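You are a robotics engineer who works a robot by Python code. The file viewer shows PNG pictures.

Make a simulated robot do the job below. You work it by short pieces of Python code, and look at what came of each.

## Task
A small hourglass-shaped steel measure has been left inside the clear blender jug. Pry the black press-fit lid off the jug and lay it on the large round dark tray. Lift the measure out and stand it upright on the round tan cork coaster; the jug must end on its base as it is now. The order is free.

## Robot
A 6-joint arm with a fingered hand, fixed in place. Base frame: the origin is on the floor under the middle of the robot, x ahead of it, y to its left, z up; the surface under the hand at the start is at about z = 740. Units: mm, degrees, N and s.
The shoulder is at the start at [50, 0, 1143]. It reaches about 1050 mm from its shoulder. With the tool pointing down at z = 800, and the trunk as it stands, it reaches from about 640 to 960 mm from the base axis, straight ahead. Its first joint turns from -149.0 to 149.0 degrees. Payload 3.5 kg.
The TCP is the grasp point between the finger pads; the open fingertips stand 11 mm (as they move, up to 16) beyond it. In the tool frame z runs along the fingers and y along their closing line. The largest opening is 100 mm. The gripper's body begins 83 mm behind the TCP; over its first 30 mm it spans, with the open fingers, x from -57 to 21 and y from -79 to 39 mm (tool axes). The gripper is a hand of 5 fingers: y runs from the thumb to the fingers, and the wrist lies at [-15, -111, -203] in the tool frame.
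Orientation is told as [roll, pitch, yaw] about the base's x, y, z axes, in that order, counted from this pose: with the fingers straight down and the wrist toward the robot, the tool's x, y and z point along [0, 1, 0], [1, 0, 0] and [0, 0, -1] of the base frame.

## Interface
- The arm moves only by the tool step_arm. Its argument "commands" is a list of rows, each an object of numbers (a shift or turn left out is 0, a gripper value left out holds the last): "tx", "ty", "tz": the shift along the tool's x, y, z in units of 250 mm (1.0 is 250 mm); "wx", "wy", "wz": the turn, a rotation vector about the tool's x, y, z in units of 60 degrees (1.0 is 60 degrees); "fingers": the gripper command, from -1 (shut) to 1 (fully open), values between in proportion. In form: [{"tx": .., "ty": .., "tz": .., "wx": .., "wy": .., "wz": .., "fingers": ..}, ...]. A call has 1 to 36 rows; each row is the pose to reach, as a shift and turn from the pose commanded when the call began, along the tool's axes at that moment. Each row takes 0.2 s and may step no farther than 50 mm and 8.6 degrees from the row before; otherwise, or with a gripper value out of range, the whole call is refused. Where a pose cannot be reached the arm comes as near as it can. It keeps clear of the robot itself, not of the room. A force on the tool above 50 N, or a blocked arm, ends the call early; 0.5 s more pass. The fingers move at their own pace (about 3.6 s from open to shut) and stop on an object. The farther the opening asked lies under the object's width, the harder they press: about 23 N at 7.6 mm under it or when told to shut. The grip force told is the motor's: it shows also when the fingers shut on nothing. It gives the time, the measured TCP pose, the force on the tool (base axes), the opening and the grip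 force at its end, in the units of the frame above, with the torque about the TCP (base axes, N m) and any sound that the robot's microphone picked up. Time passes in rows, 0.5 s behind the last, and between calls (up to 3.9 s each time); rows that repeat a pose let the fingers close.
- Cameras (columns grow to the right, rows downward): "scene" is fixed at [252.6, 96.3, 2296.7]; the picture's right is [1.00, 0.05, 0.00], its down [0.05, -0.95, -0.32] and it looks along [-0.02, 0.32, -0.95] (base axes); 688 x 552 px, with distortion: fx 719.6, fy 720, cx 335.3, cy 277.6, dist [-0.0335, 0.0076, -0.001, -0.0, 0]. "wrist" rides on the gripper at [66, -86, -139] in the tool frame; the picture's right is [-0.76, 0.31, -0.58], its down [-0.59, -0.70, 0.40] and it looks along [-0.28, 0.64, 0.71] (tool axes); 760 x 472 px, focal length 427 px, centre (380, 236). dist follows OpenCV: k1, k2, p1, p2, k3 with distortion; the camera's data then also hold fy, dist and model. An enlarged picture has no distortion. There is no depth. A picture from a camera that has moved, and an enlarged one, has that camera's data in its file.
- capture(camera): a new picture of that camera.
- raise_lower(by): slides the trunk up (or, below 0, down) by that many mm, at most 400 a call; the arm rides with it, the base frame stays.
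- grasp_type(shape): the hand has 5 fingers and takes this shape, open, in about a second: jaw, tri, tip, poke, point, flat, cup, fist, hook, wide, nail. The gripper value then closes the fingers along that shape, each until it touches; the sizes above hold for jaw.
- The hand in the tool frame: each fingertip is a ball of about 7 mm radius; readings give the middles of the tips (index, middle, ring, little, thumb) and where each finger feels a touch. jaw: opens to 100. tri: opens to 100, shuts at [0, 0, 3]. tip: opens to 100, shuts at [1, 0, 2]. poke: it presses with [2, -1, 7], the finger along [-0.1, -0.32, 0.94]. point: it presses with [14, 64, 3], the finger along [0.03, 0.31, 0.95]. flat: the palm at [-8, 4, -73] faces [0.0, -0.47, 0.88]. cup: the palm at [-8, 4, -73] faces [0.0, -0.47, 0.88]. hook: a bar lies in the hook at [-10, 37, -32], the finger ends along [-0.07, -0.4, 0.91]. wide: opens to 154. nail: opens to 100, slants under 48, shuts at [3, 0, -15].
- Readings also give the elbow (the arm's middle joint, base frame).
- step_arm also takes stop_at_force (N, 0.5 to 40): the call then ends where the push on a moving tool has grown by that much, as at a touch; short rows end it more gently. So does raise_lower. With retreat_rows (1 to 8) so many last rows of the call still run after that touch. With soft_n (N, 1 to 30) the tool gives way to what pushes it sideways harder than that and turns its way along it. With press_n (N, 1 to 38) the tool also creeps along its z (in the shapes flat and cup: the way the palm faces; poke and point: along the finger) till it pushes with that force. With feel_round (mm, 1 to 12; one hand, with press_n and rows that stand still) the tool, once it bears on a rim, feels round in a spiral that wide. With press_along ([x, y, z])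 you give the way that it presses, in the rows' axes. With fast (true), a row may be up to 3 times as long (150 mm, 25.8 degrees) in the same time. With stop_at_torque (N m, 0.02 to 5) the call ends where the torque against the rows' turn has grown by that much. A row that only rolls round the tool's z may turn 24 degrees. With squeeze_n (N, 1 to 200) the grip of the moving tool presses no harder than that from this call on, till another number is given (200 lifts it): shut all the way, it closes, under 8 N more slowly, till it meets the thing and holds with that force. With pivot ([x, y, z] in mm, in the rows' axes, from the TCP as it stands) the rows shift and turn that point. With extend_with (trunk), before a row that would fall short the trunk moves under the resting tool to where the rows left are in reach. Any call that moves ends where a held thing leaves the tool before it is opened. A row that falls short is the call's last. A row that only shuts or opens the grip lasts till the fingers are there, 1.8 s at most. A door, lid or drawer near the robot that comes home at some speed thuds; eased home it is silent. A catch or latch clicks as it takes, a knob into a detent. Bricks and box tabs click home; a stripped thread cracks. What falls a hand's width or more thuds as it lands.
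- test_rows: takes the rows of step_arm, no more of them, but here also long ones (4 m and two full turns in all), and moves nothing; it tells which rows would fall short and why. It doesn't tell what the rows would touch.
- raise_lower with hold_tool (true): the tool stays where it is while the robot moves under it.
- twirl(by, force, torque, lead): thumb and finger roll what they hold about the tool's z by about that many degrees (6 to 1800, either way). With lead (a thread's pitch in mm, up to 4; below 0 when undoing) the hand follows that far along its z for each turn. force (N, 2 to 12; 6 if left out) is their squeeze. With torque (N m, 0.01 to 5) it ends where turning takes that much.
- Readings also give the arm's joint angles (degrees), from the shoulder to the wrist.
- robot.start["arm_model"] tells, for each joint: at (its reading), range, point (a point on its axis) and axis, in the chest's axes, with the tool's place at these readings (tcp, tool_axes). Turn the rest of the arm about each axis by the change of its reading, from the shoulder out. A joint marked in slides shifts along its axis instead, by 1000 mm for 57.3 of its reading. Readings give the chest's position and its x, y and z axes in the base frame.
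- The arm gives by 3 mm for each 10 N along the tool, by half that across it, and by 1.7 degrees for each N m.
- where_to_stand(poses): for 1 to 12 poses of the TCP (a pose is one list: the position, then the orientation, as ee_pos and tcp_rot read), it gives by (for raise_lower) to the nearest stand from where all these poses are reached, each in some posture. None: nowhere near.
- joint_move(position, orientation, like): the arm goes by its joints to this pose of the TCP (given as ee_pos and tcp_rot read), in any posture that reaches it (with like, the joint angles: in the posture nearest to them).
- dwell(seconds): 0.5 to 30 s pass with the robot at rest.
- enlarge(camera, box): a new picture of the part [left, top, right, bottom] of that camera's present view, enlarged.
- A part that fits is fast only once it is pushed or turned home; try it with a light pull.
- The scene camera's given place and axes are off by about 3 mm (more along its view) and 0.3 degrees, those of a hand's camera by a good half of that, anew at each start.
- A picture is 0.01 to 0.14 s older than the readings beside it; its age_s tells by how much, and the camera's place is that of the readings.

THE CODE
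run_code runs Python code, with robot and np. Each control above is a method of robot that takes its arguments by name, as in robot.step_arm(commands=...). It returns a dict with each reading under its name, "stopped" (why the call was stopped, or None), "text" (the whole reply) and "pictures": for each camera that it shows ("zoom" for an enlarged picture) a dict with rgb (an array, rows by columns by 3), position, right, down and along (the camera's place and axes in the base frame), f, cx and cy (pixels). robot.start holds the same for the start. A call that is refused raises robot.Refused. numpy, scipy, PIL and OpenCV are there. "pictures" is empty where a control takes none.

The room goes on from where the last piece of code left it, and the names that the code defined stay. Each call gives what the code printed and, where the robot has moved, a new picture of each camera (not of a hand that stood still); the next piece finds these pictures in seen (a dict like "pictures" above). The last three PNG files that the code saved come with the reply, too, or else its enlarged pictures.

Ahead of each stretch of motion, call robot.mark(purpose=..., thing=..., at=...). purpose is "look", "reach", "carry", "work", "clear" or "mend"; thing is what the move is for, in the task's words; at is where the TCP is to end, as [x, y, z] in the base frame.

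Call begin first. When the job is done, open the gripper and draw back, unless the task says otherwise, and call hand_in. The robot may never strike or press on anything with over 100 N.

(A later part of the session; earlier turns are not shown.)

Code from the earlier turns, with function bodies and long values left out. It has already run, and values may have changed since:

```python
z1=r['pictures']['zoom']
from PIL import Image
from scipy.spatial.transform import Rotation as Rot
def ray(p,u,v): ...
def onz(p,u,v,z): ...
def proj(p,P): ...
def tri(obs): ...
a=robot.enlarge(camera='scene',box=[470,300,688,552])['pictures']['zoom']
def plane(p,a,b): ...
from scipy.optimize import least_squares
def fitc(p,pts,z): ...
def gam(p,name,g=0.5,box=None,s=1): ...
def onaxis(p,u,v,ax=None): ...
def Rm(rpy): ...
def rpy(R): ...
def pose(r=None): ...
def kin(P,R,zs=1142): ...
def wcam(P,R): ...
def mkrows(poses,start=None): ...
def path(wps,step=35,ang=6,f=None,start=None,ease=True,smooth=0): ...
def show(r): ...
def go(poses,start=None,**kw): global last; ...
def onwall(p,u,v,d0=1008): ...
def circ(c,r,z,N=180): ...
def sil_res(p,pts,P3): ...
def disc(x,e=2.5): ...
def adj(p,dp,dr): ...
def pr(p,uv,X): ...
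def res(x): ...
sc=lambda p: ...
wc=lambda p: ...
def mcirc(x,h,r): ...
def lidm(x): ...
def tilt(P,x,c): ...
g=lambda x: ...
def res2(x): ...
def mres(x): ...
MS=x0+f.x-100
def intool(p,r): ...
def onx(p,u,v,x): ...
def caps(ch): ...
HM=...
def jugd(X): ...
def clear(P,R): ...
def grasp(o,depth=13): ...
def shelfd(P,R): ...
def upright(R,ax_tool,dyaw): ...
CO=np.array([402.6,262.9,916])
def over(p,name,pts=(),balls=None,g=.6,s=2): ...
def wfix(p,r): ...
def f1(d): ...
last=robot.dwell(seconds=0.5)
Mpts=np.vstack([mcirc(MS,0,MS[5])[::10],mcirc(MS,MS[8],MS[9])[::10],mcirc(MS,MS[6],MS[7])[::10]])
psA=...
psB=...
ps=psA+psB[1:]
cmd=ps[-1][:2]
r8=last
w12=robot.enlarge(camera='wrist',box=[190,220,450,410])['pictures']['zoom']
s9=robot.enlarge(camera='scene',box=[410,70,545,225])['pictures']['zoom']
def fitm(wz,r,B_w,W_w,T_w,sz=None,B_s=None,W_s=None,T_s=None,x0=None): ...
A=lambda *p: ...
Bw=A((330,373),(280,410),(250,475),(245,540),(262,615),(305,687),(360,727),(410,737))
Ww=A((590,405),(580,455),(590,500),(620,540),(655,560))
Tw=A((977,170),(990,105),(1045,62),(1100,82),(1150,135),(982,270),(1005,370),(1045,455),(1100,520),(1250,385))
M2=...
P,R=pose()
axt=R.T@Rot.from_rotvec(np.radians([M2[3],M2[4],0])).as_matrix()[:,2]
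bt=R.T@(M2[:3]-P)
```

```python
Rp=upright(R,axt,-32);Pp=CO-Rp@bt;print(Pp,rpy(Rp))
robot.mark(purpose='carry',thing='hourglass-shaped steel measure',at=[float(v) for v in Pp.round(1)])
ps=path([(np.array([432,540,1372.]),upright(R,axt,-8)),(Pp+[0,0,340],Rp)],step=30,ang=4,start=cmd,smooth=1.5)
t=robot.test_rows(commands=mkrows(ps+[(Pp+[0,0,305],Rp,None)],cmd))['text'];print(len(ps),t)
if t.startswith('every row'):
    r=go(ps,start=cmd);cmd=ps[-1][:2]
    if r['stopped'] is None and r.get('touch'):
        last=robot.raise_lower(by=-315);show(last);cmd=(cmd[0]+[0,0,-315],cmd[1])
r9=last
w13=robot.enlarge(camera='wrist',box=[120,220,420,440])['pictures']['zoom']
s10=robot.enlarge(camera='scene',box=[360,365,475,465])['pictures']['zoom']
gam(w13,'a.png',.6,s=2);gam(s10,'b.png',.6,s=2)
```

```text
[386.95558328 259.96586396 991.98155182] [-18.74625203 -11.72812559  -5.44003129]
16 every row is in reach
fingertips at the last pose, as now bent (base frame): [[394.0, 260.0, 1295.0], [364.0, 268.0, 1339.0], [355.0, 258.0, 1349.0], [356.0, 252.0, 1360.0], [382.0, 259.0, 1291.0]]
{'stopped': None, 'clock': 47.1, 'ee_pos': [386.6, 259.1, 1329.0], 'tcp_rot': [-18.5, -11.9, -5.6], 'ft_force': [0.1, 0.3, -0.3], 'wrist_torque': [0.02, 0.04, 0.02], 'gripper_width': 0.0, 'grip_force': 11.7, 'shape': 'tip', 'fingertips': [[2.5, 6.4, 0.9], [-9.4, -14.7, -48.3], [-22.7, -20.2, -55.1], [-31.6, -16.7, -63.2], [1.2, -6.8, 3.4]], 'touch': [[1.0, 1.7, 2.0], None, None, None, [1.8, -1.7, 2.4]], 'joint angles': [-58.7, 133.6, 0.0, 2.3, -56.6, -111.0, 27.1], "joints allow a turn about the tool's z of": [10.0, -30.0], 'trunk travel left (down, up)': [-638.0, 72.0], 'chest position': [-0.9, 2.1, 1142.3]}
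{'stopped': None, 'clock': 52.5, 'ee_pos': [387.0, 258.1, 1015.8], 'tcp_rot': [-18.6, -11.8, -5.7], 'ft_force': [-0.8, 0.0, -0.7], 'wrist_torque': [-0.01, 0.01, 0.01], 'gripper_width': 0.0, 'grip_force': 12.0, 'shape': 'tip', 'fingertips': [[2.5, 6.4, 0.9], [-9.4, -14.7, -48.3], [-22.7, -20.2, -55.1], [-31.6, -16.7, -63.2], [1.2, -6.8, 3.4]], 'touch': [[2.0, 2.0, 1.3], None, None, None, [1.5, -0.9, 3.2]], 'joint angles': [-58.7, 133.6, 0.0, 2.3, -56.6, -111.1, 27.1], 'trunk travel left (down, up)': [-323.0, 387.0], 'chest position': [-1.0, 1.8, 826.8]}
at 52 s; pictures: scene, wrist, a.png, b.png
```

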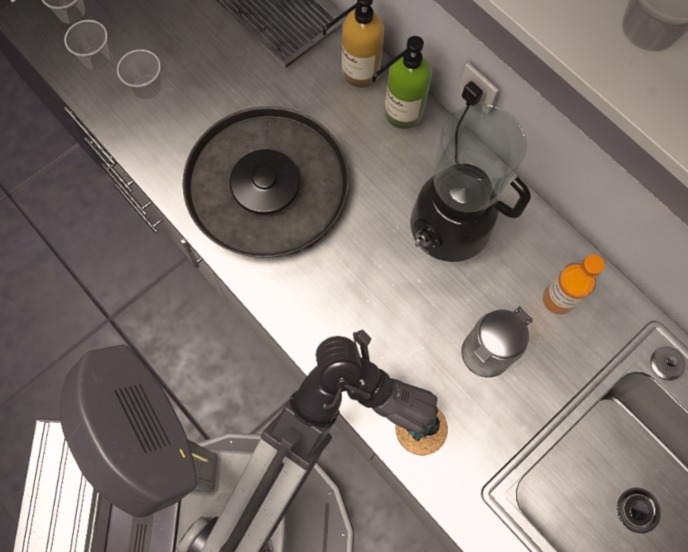

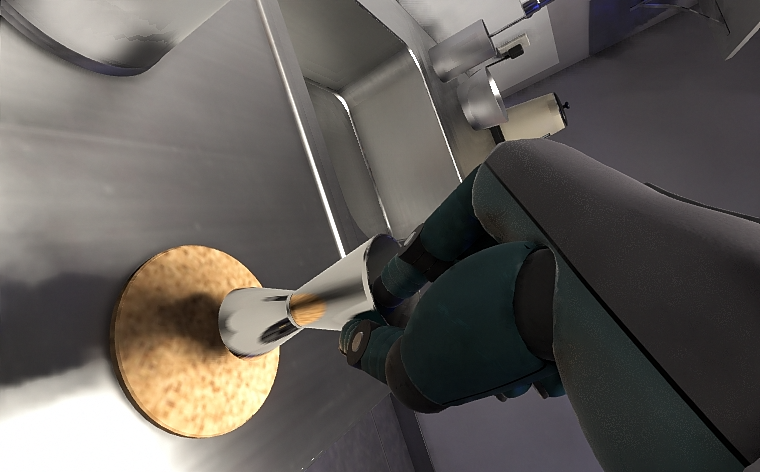

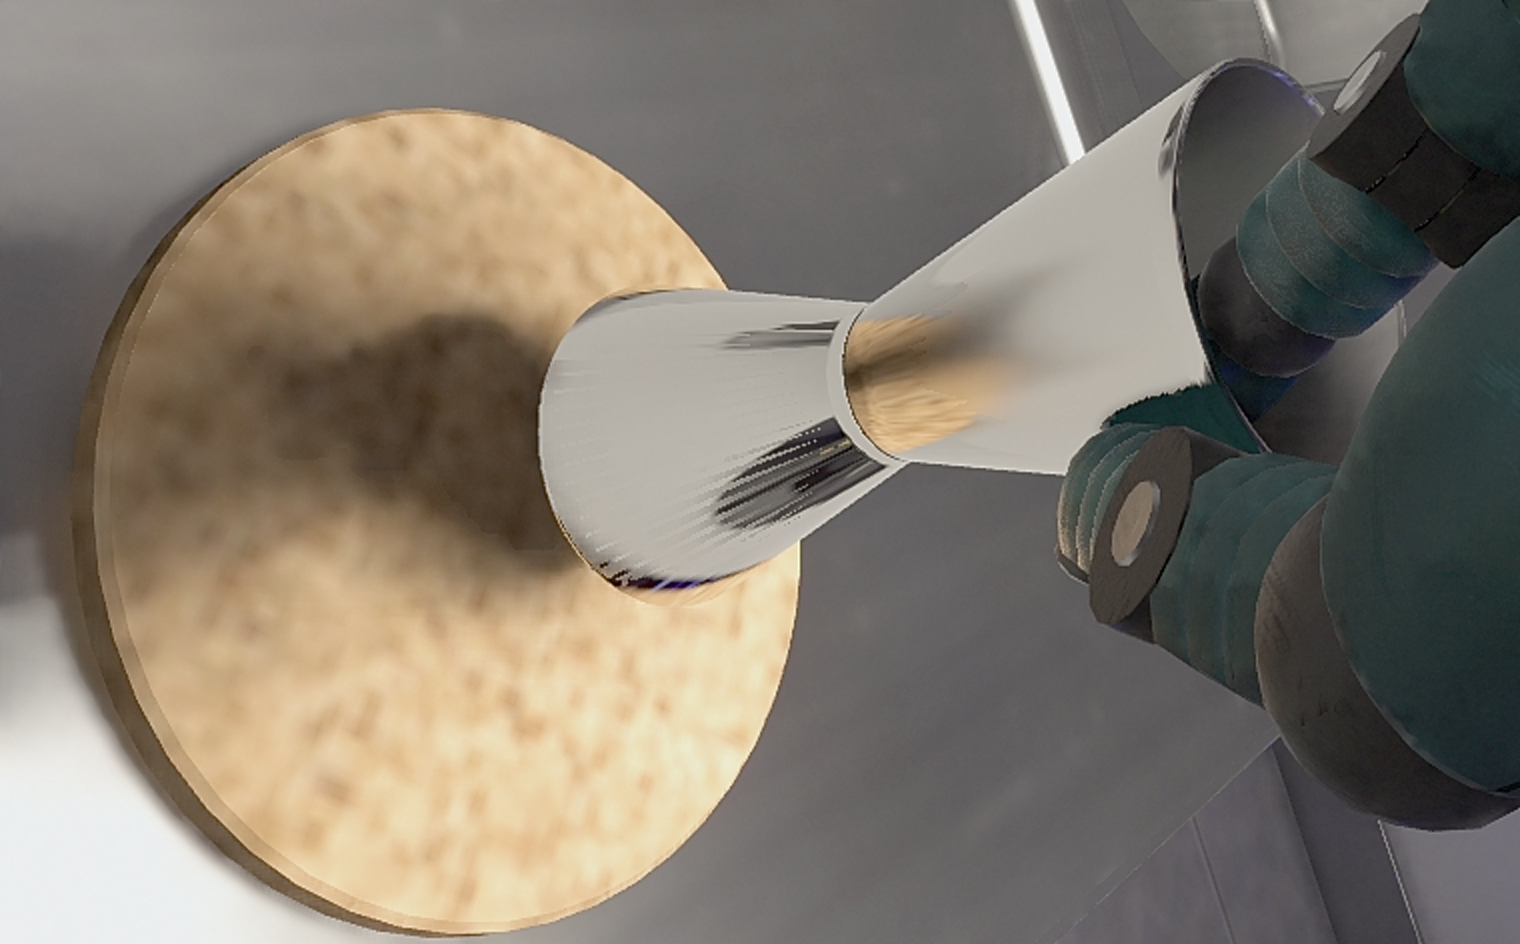

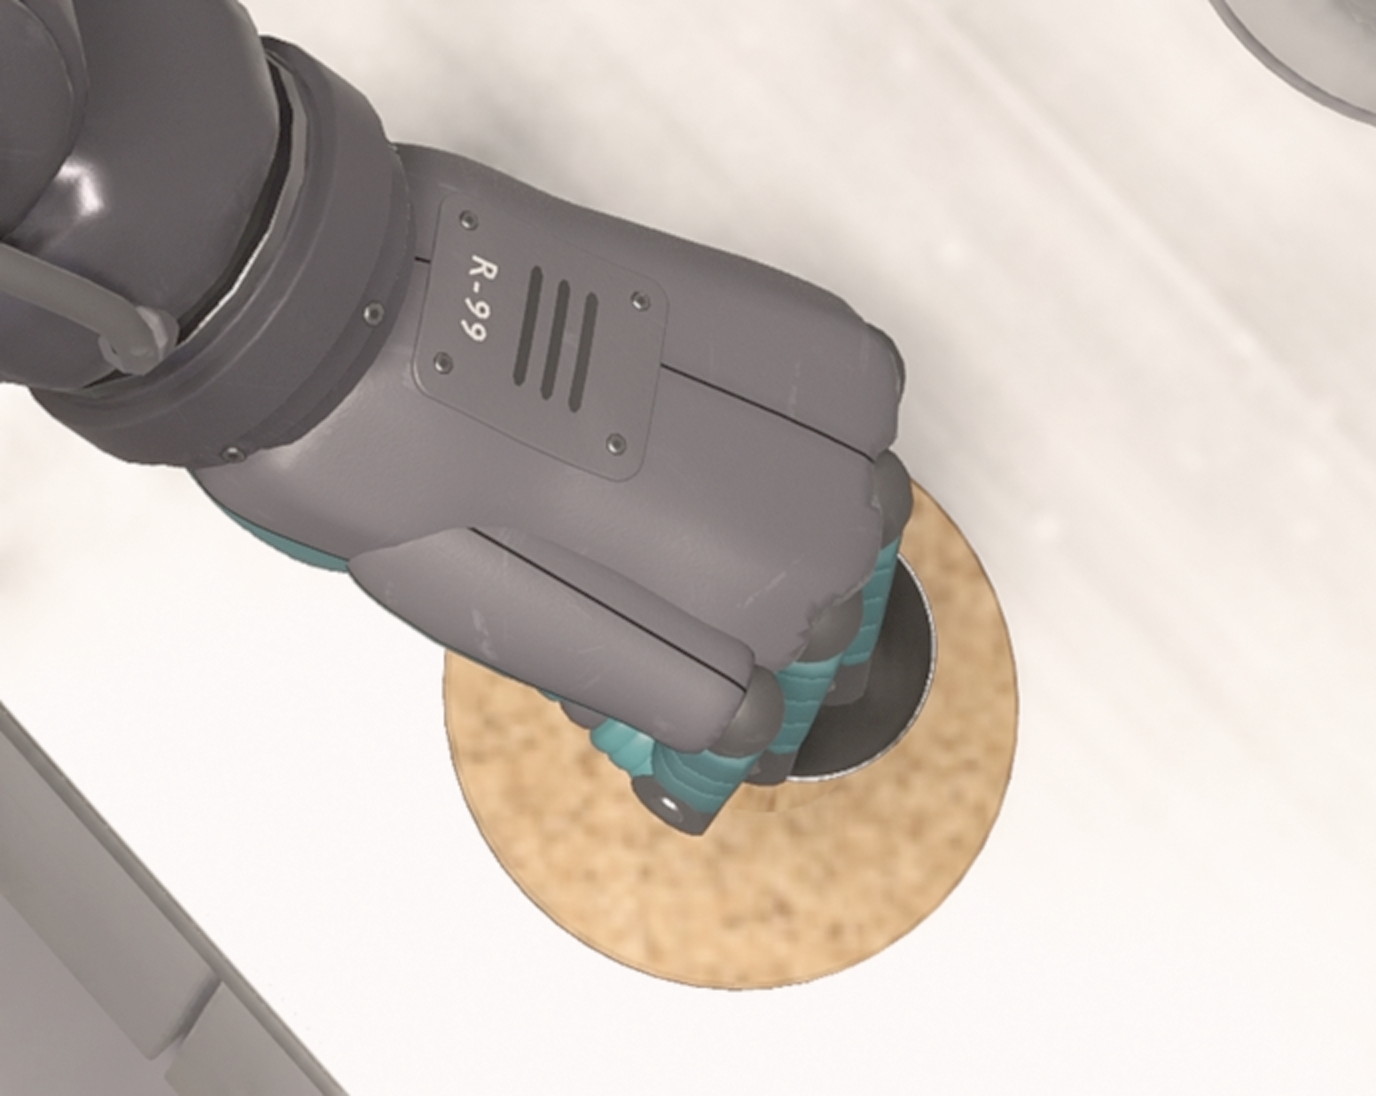

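```python
Bw=A((650,290),(595,305),(555,350),(538,425),(550,495),(585,560),(630,597),(680,606));Ww=A((840,325),(827,365),(833,405),(855,442),(885,464));Tw=A((1173,170),(1187,95),(1235,58),(1280,68),(1320,105),(1182,270),(1205,360),(1250,440))
M3=fitm(w13,r9,Bw,Ww,Tw)
cw=A((95,480),(118,335),(190,212),(290,138),(420,108),(550,135),(660,210),(720,280),(799,560),(775,715),(710,830),(600,912),(480,933),(350,912),(230,825),(135,685))
for z in(905,910,915,920): print(z,fitc(wfix(w13,r9),cw,z)[:2],fitc(sc(s10),A((443,690),(480,835),(590,950),(735,990),(880,945),(985,835),(1018,700),(990,580),(920,487)),z)[:2])
```

```text
[405.3 261.8 940.    1.5  -2.2   0.    0.    0. ] rms 0.18 [0.33 0.33 0.54 0.21 0.27 3.   3.   3.  ]
905 (array([409.4, 258.6]), np.float64(52.6)) (array([403.2, 264.8]), np.float64(50.3))
910 (array([406.4, 261.5]), np.float64(51.2)) (array([402.6, 264.2]), np.float64(50.1))
915 (array([403.5, 264.4]), np.float64(49.9)) (array([402.1, 263.6]), np.float64(49.9))
920 (array([400.6, 267.3]), np.float64(48.6)) (array([401.6, 263. ]), np.float64(49.8))
at 52 s; pictures: none, as the robot has not moved
```

```python
P,R=pose();axt=R.T@Rot.from_rotvec(np.radians([M3[3],M3[4],0])).as_matrix()[:,2];bt=R.T@(M3[:3]-P)
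CO=np.array([403.2,264.2,915]);Rp=upright(R,axt,0);Pp=CO-Rp@bt;print(Pp,rpy(Rp),kin(Pp+[0,0,12],Rp,827))
ps=path([(Pp+[0,0,8],Rp)],step=5,ang=1,ease=False)+[(Pp+[0,0,h],Rp,None) for h in (5,3,1.5,0,-1.5,-3,-4.5,-6)]
t=robot.test_rows(commands=mkrows(ps))['text'];print(t)
if t.startswith('every row'): r=go(ps,stop_at_force=2)
r10=last
w14=robot.enlarge(camera='wrist',box=[120,220,420,440])['pictures']['zoom'];gam(w14,'a.png',.6,s=2)
```

```text
[387.87316077 262.50154086 991.46905166] [-20.31606837  -9.73943509  -5.37925683] {'W': array([ 251.,  332., 1177.]), 'L': 523, 'el': np.float64(42.1), 'j5': np.float64(112.4), 'nW': 412}
every row is in reach
fingertips at the last pose, as now bent (base frame): [[394.0, 264.0, 984.0], [366.0, 274.0, 1030.0], [358.0, 264.0, 1040.0], [359.0, 258.0, 1051.0], [383.0, 264.0, 981.0]]
{'stopped': "stopped in row 8: the force on the tool changed by as much as was asked; the commanded pose now lies on the row's line, as far along as the tool got", 'clock': 54.6, 'ee_pos': [387.9, 262.5, 994.0], 'tcp_rot': [-20.1, -9.5, -5.3], 'ft_force': [0.0, 0.7, 1.9], 'wrist_torque': [-0.01, -0.01, -0.04], 'gripper_width': 0.0, 'grip_force': 11.7, 'shape': 'tip', 'fingertips': [[2.5, 6.4, 0.9], [-9.4, -14.7, -48.3], [-22.7, -20.2, -55.1], [-31.6, -16.7, -63.2], [1.2, -6.8, 3.4]], 'touch': [[2.2, 2.4, 1.8], None, None, None, [2.0, -0.4, 2.4]], 'joint angles': [-58.3, 131.3, 0.0, 2.1, -55.3, -111.7, 27.4], "joints allow a turn about the tool's z of": [10.0, -80.0], 'trunk travel left (down, up)': [-323.0, 387.0], 'chest position': [-1.0, 1.8, 826.8], 'stopped in row 8': "the force on the tool changed by as much as was asked; the commanded pose now lies on the row's line, as far along as the tool got"}
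at 55 s; pictures: scene, wrist, a.png
```

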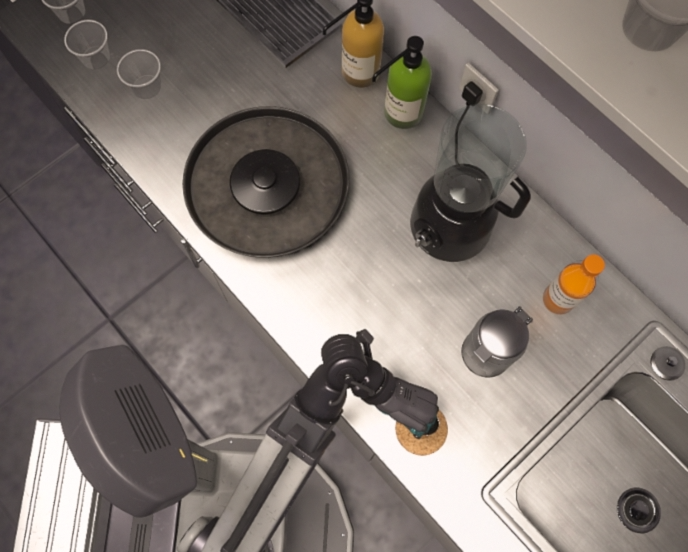

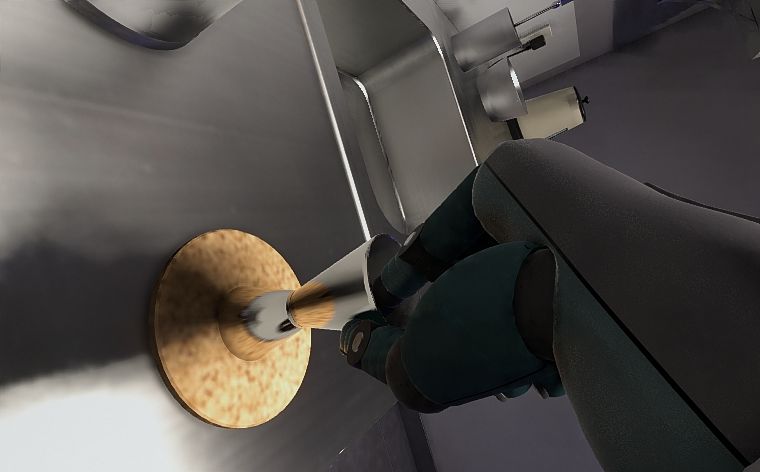

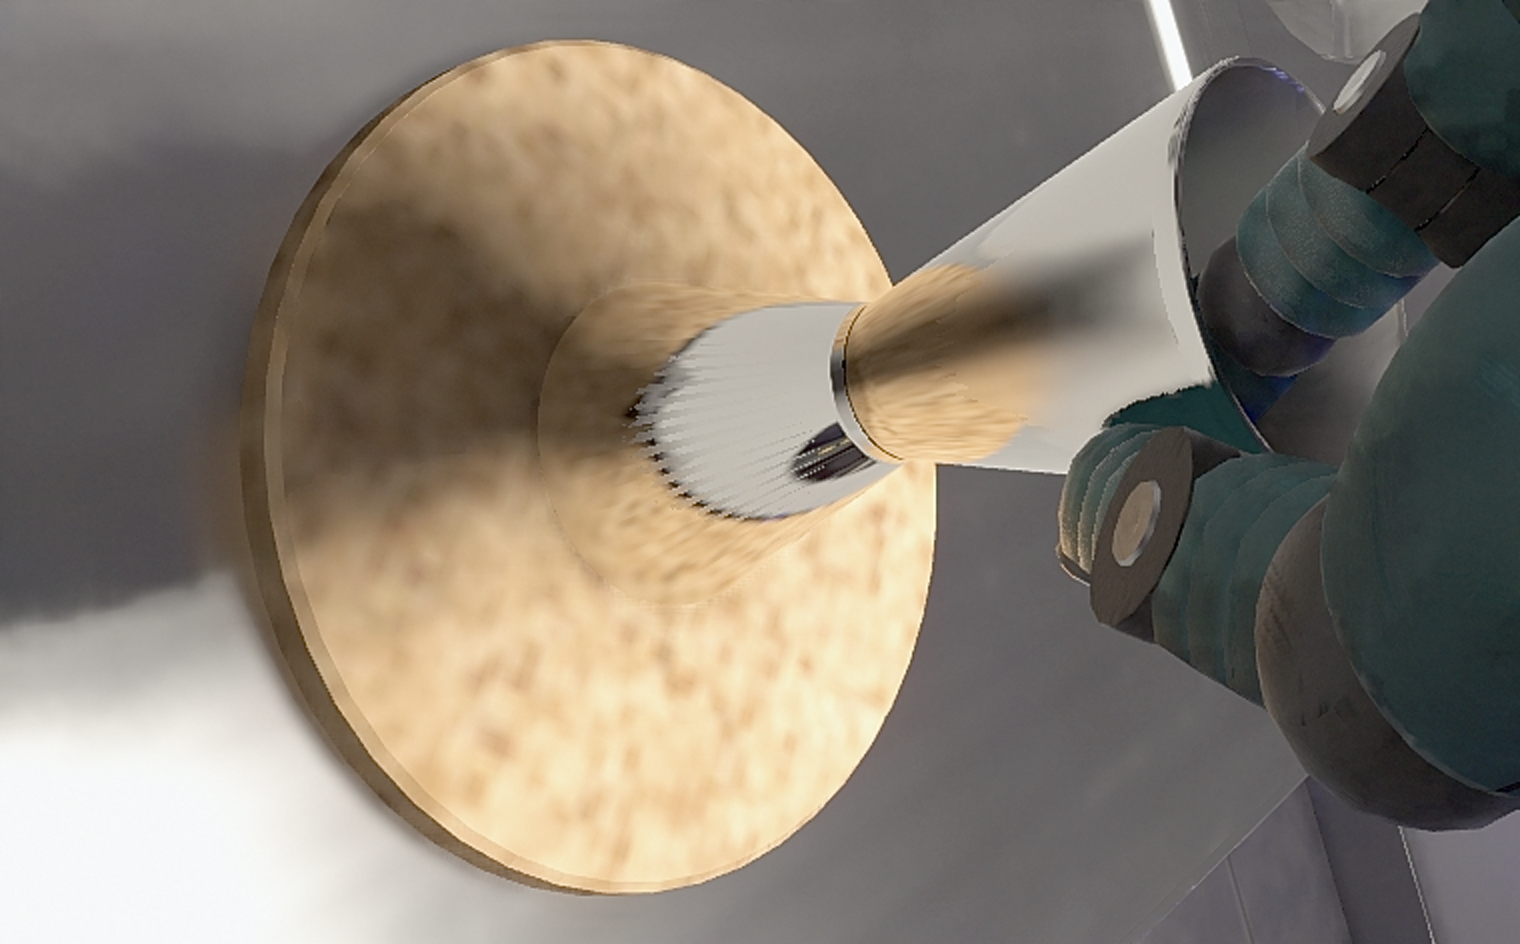

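```python
P,R=pose()
robot.mark(purpose='clear',thing='hourglass-shaped steel measure',at=[388,262,1042])
R2=Rm([-16,-12,-4])
up=path([(P+[0,0,24],Rm([-19,-10.3,-5])),(P+[0,0,48],R2)],step=10,ang=3,f=-0.64)
t=robot.test_rows(commands=mkrows(up))['text'];print(t)
if t.startswith('every row'):
    r=go([(P,R,-0.64)]*3+up)
w15=robot.enlarge(camera='wrist',box=[60,220,420,460])['pictures']['zoom']
```

```text
every row is in reach
fingertips at the last pose, as now bent (base frame): [[395.0, 265.0, 1041.0], [364.0, 270.0, 1086.0], [356.0, 259.0, 1095.0], [356.0, 253.0, 1106.0], [383.0, 264.0, 1037.0]]
{'stopped': None, 'clock': 58.0, 'ee_pos': [388.7, 263.4, 1041.3], 'tcp_rot': [-16.4, -12.0, -3.9], 'ft_force': [0.8, 0.5, 0.3], 'wrist_torque': [0.0, -0.04, 0.02], 'gripper_width': 17.7, 'grip_force': 0.0, 'shape': 'tip', 'fingertips': [[1.6, 15.7, 3.2], [-8.9, -10.9, -32.6], [-23.0, -16.2, -41.5], [-32.7, -15.9, -49.7], [0.1, -16.9, 2.6]], 'joint angles': [-58.4, 136.3, 0.0, 3.1, -54.7, -110.4, 25.7], "joints allow a turn about the tool's z of": [10.0, -10.0], 'trunk travel left (down, up)': [-323.0, 387.0], 'chest position': [-1.0, 1.8, 826.8]}
at 58 s; pictures: scene, wrist, 098_zoom.png
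```

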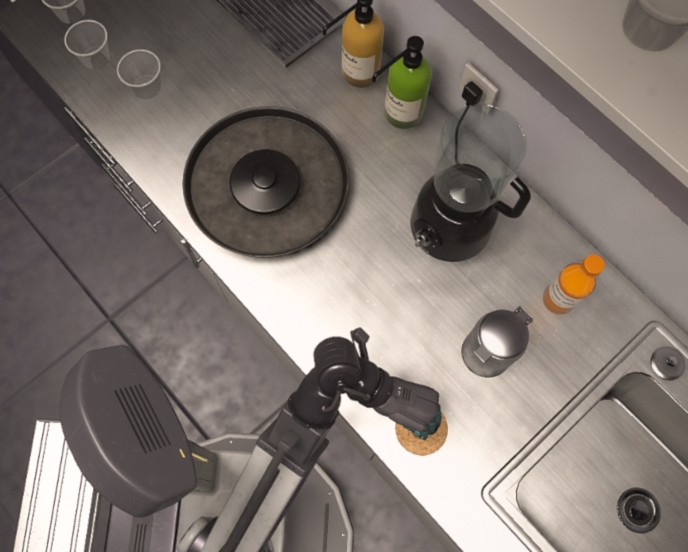

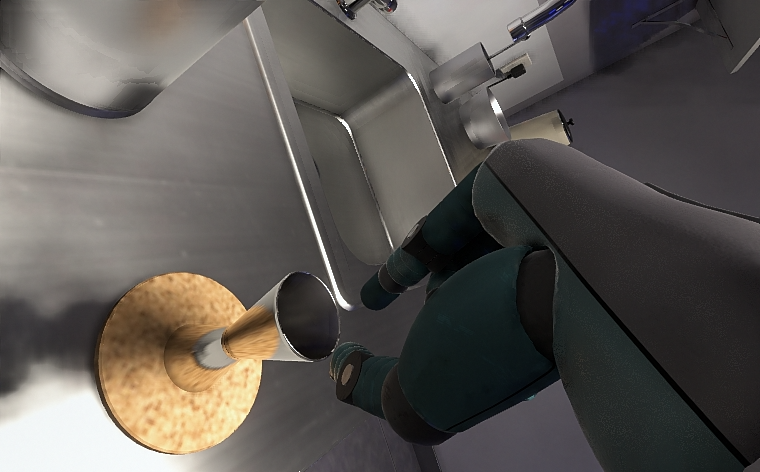

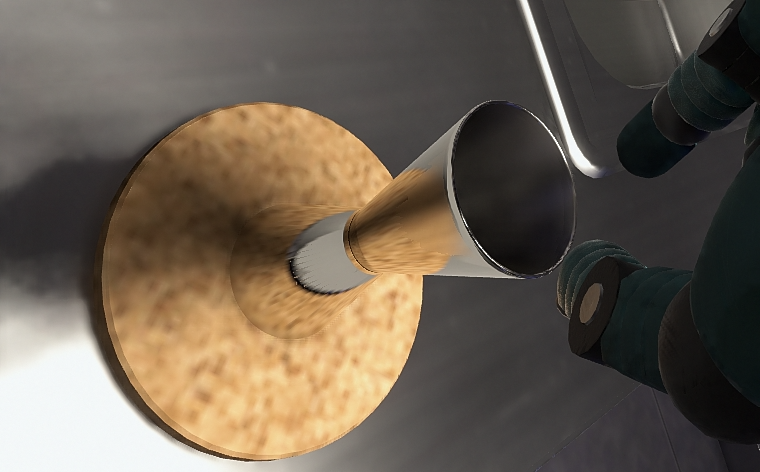

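```python
robot.mark(purpose='clear',thing='hourglass-shaped steel measure',at=[330,410,1110])
ps=path([(np.array([330,410,1110.]),Rm([-16,-12,8]))],step=22,ang=4)
ps=[(p[0],p[1],1.0 if i>0 else -0.64) for i,p in enumerate(ps)]
t=robot.test_rows(commands=mkrows(ps))['text'];print(t)
if t.startswith('every row'): r=go(ps)
e1=robot.enlarge(camera='scene',box=[370,385,475,475])['pictures']['zoom']
e2=robot.enlarge(camera='scene',box=[390,80,560,280])['pictures']['zoom']
e3=robot.enlarge(camera='scene',box=[170,95,365,270])['pictures']['zoom']
Image.fromarray(e1['rgb']).save('a.png');Image.fromarray(np.hstack([z1['rgb'],e2['rgb']])).save('b.png');Image.fromarray(e3['rgb']).save('c.png')
```

```text
every row is in reach
fingertips at the last pose, as now bent (base frame): [[346.0, 413.0, 1111.0], [312.0, 408.0, 1141.0], [305.0, 396.0, 1152.0], [305.0, 388.0, 1162.0], [314.0, 407.0, 1104.0]]
{'stopped': None, 'clock': 60.4, 'ee_pos': [330.4, 409.7, 1110.6], 'tcp_rot': [-15.9, -12.0, 7.9], 'ft_force': [-0.6, 0.6, -0.2], 'wrist_torque': [0.0, -0.02, 0.01], 'gripper_width': 99.9, 'grip_force': 0.0, 'shape': 'tip', 'fingertips': [[0.5, 56.3, -0.3], [-8.9, -10.9, -32.6], [-23.0, -16.2, -41.5], [-32.7, -15.9, -49.7], [-0.3, -57.9, 3.2]], 'joint angles': [-73.5, 135.6, 0.0, 9.1, -56.1, -111.7, 28.3], "joints allow a turn about the tool's z of": [10.0, -20.0], 'trunk travel left (down, up)': [-323.0, 387.0], 'chest position': [-1.1, 2.0, 826.8]}
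at 60 s; pictures: scene, wrist, a.png, b.png, c.png
```

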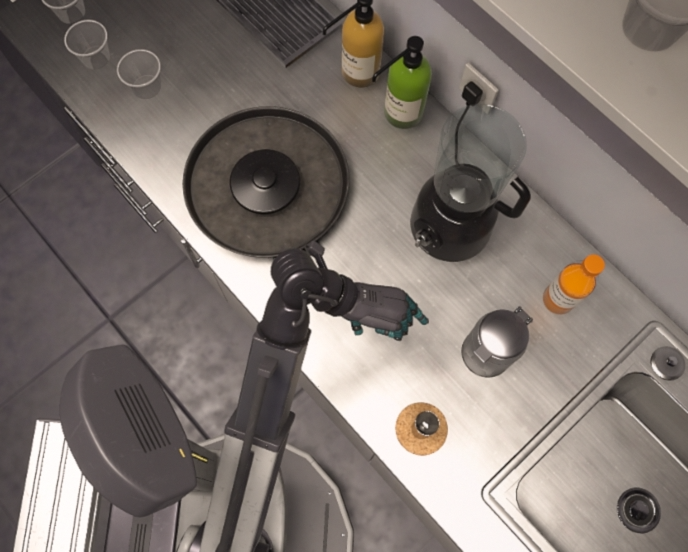

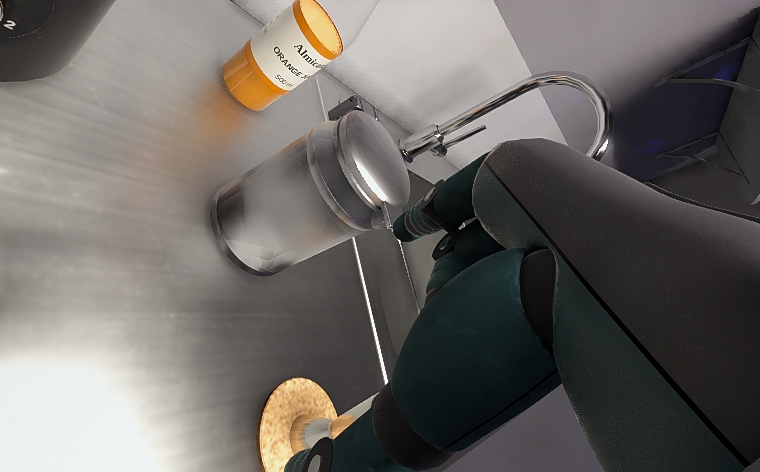

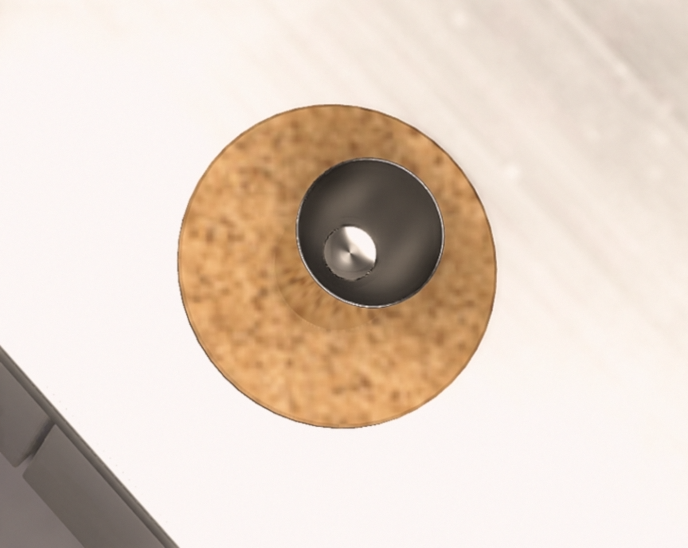

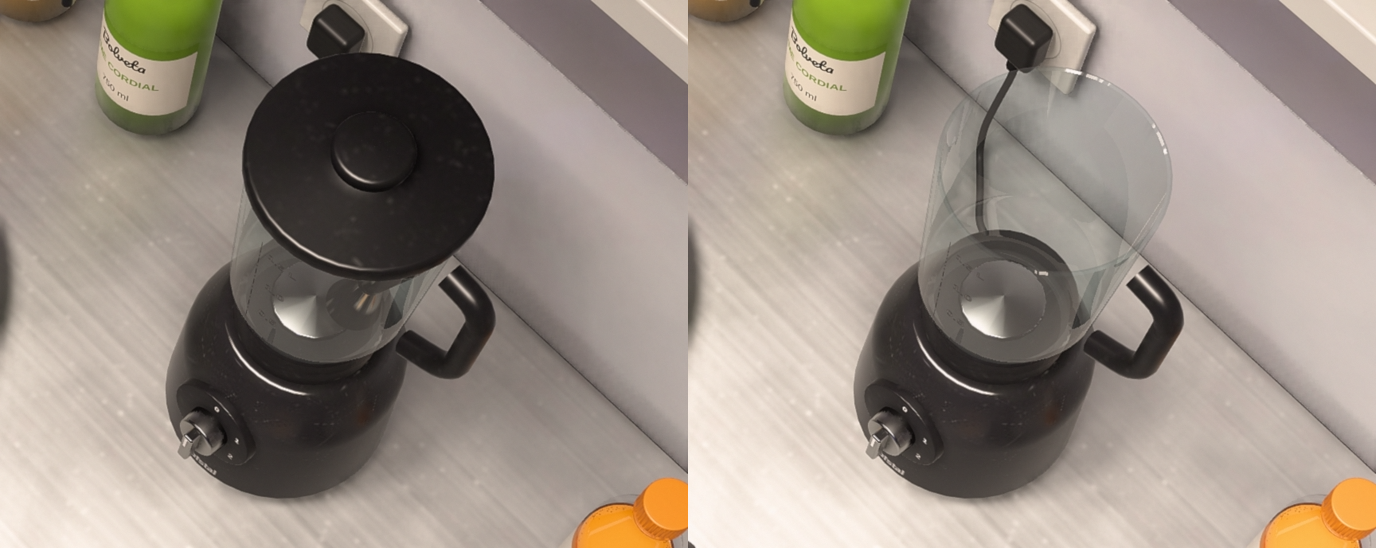

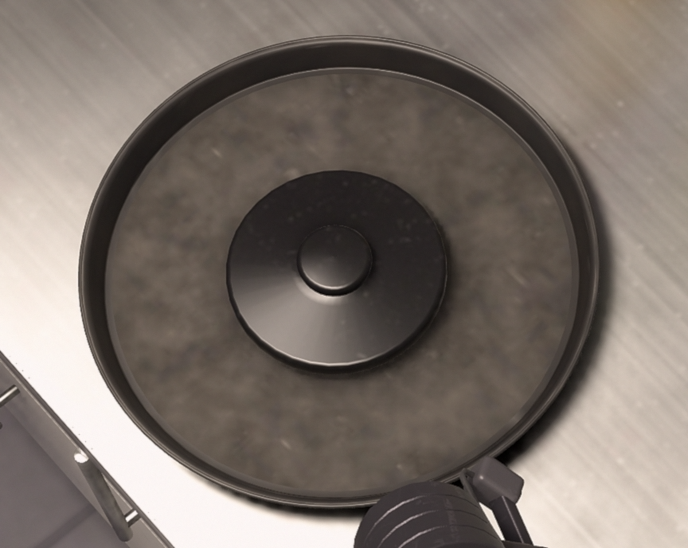

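Request:
hand_in()

```text
Handed in.
```

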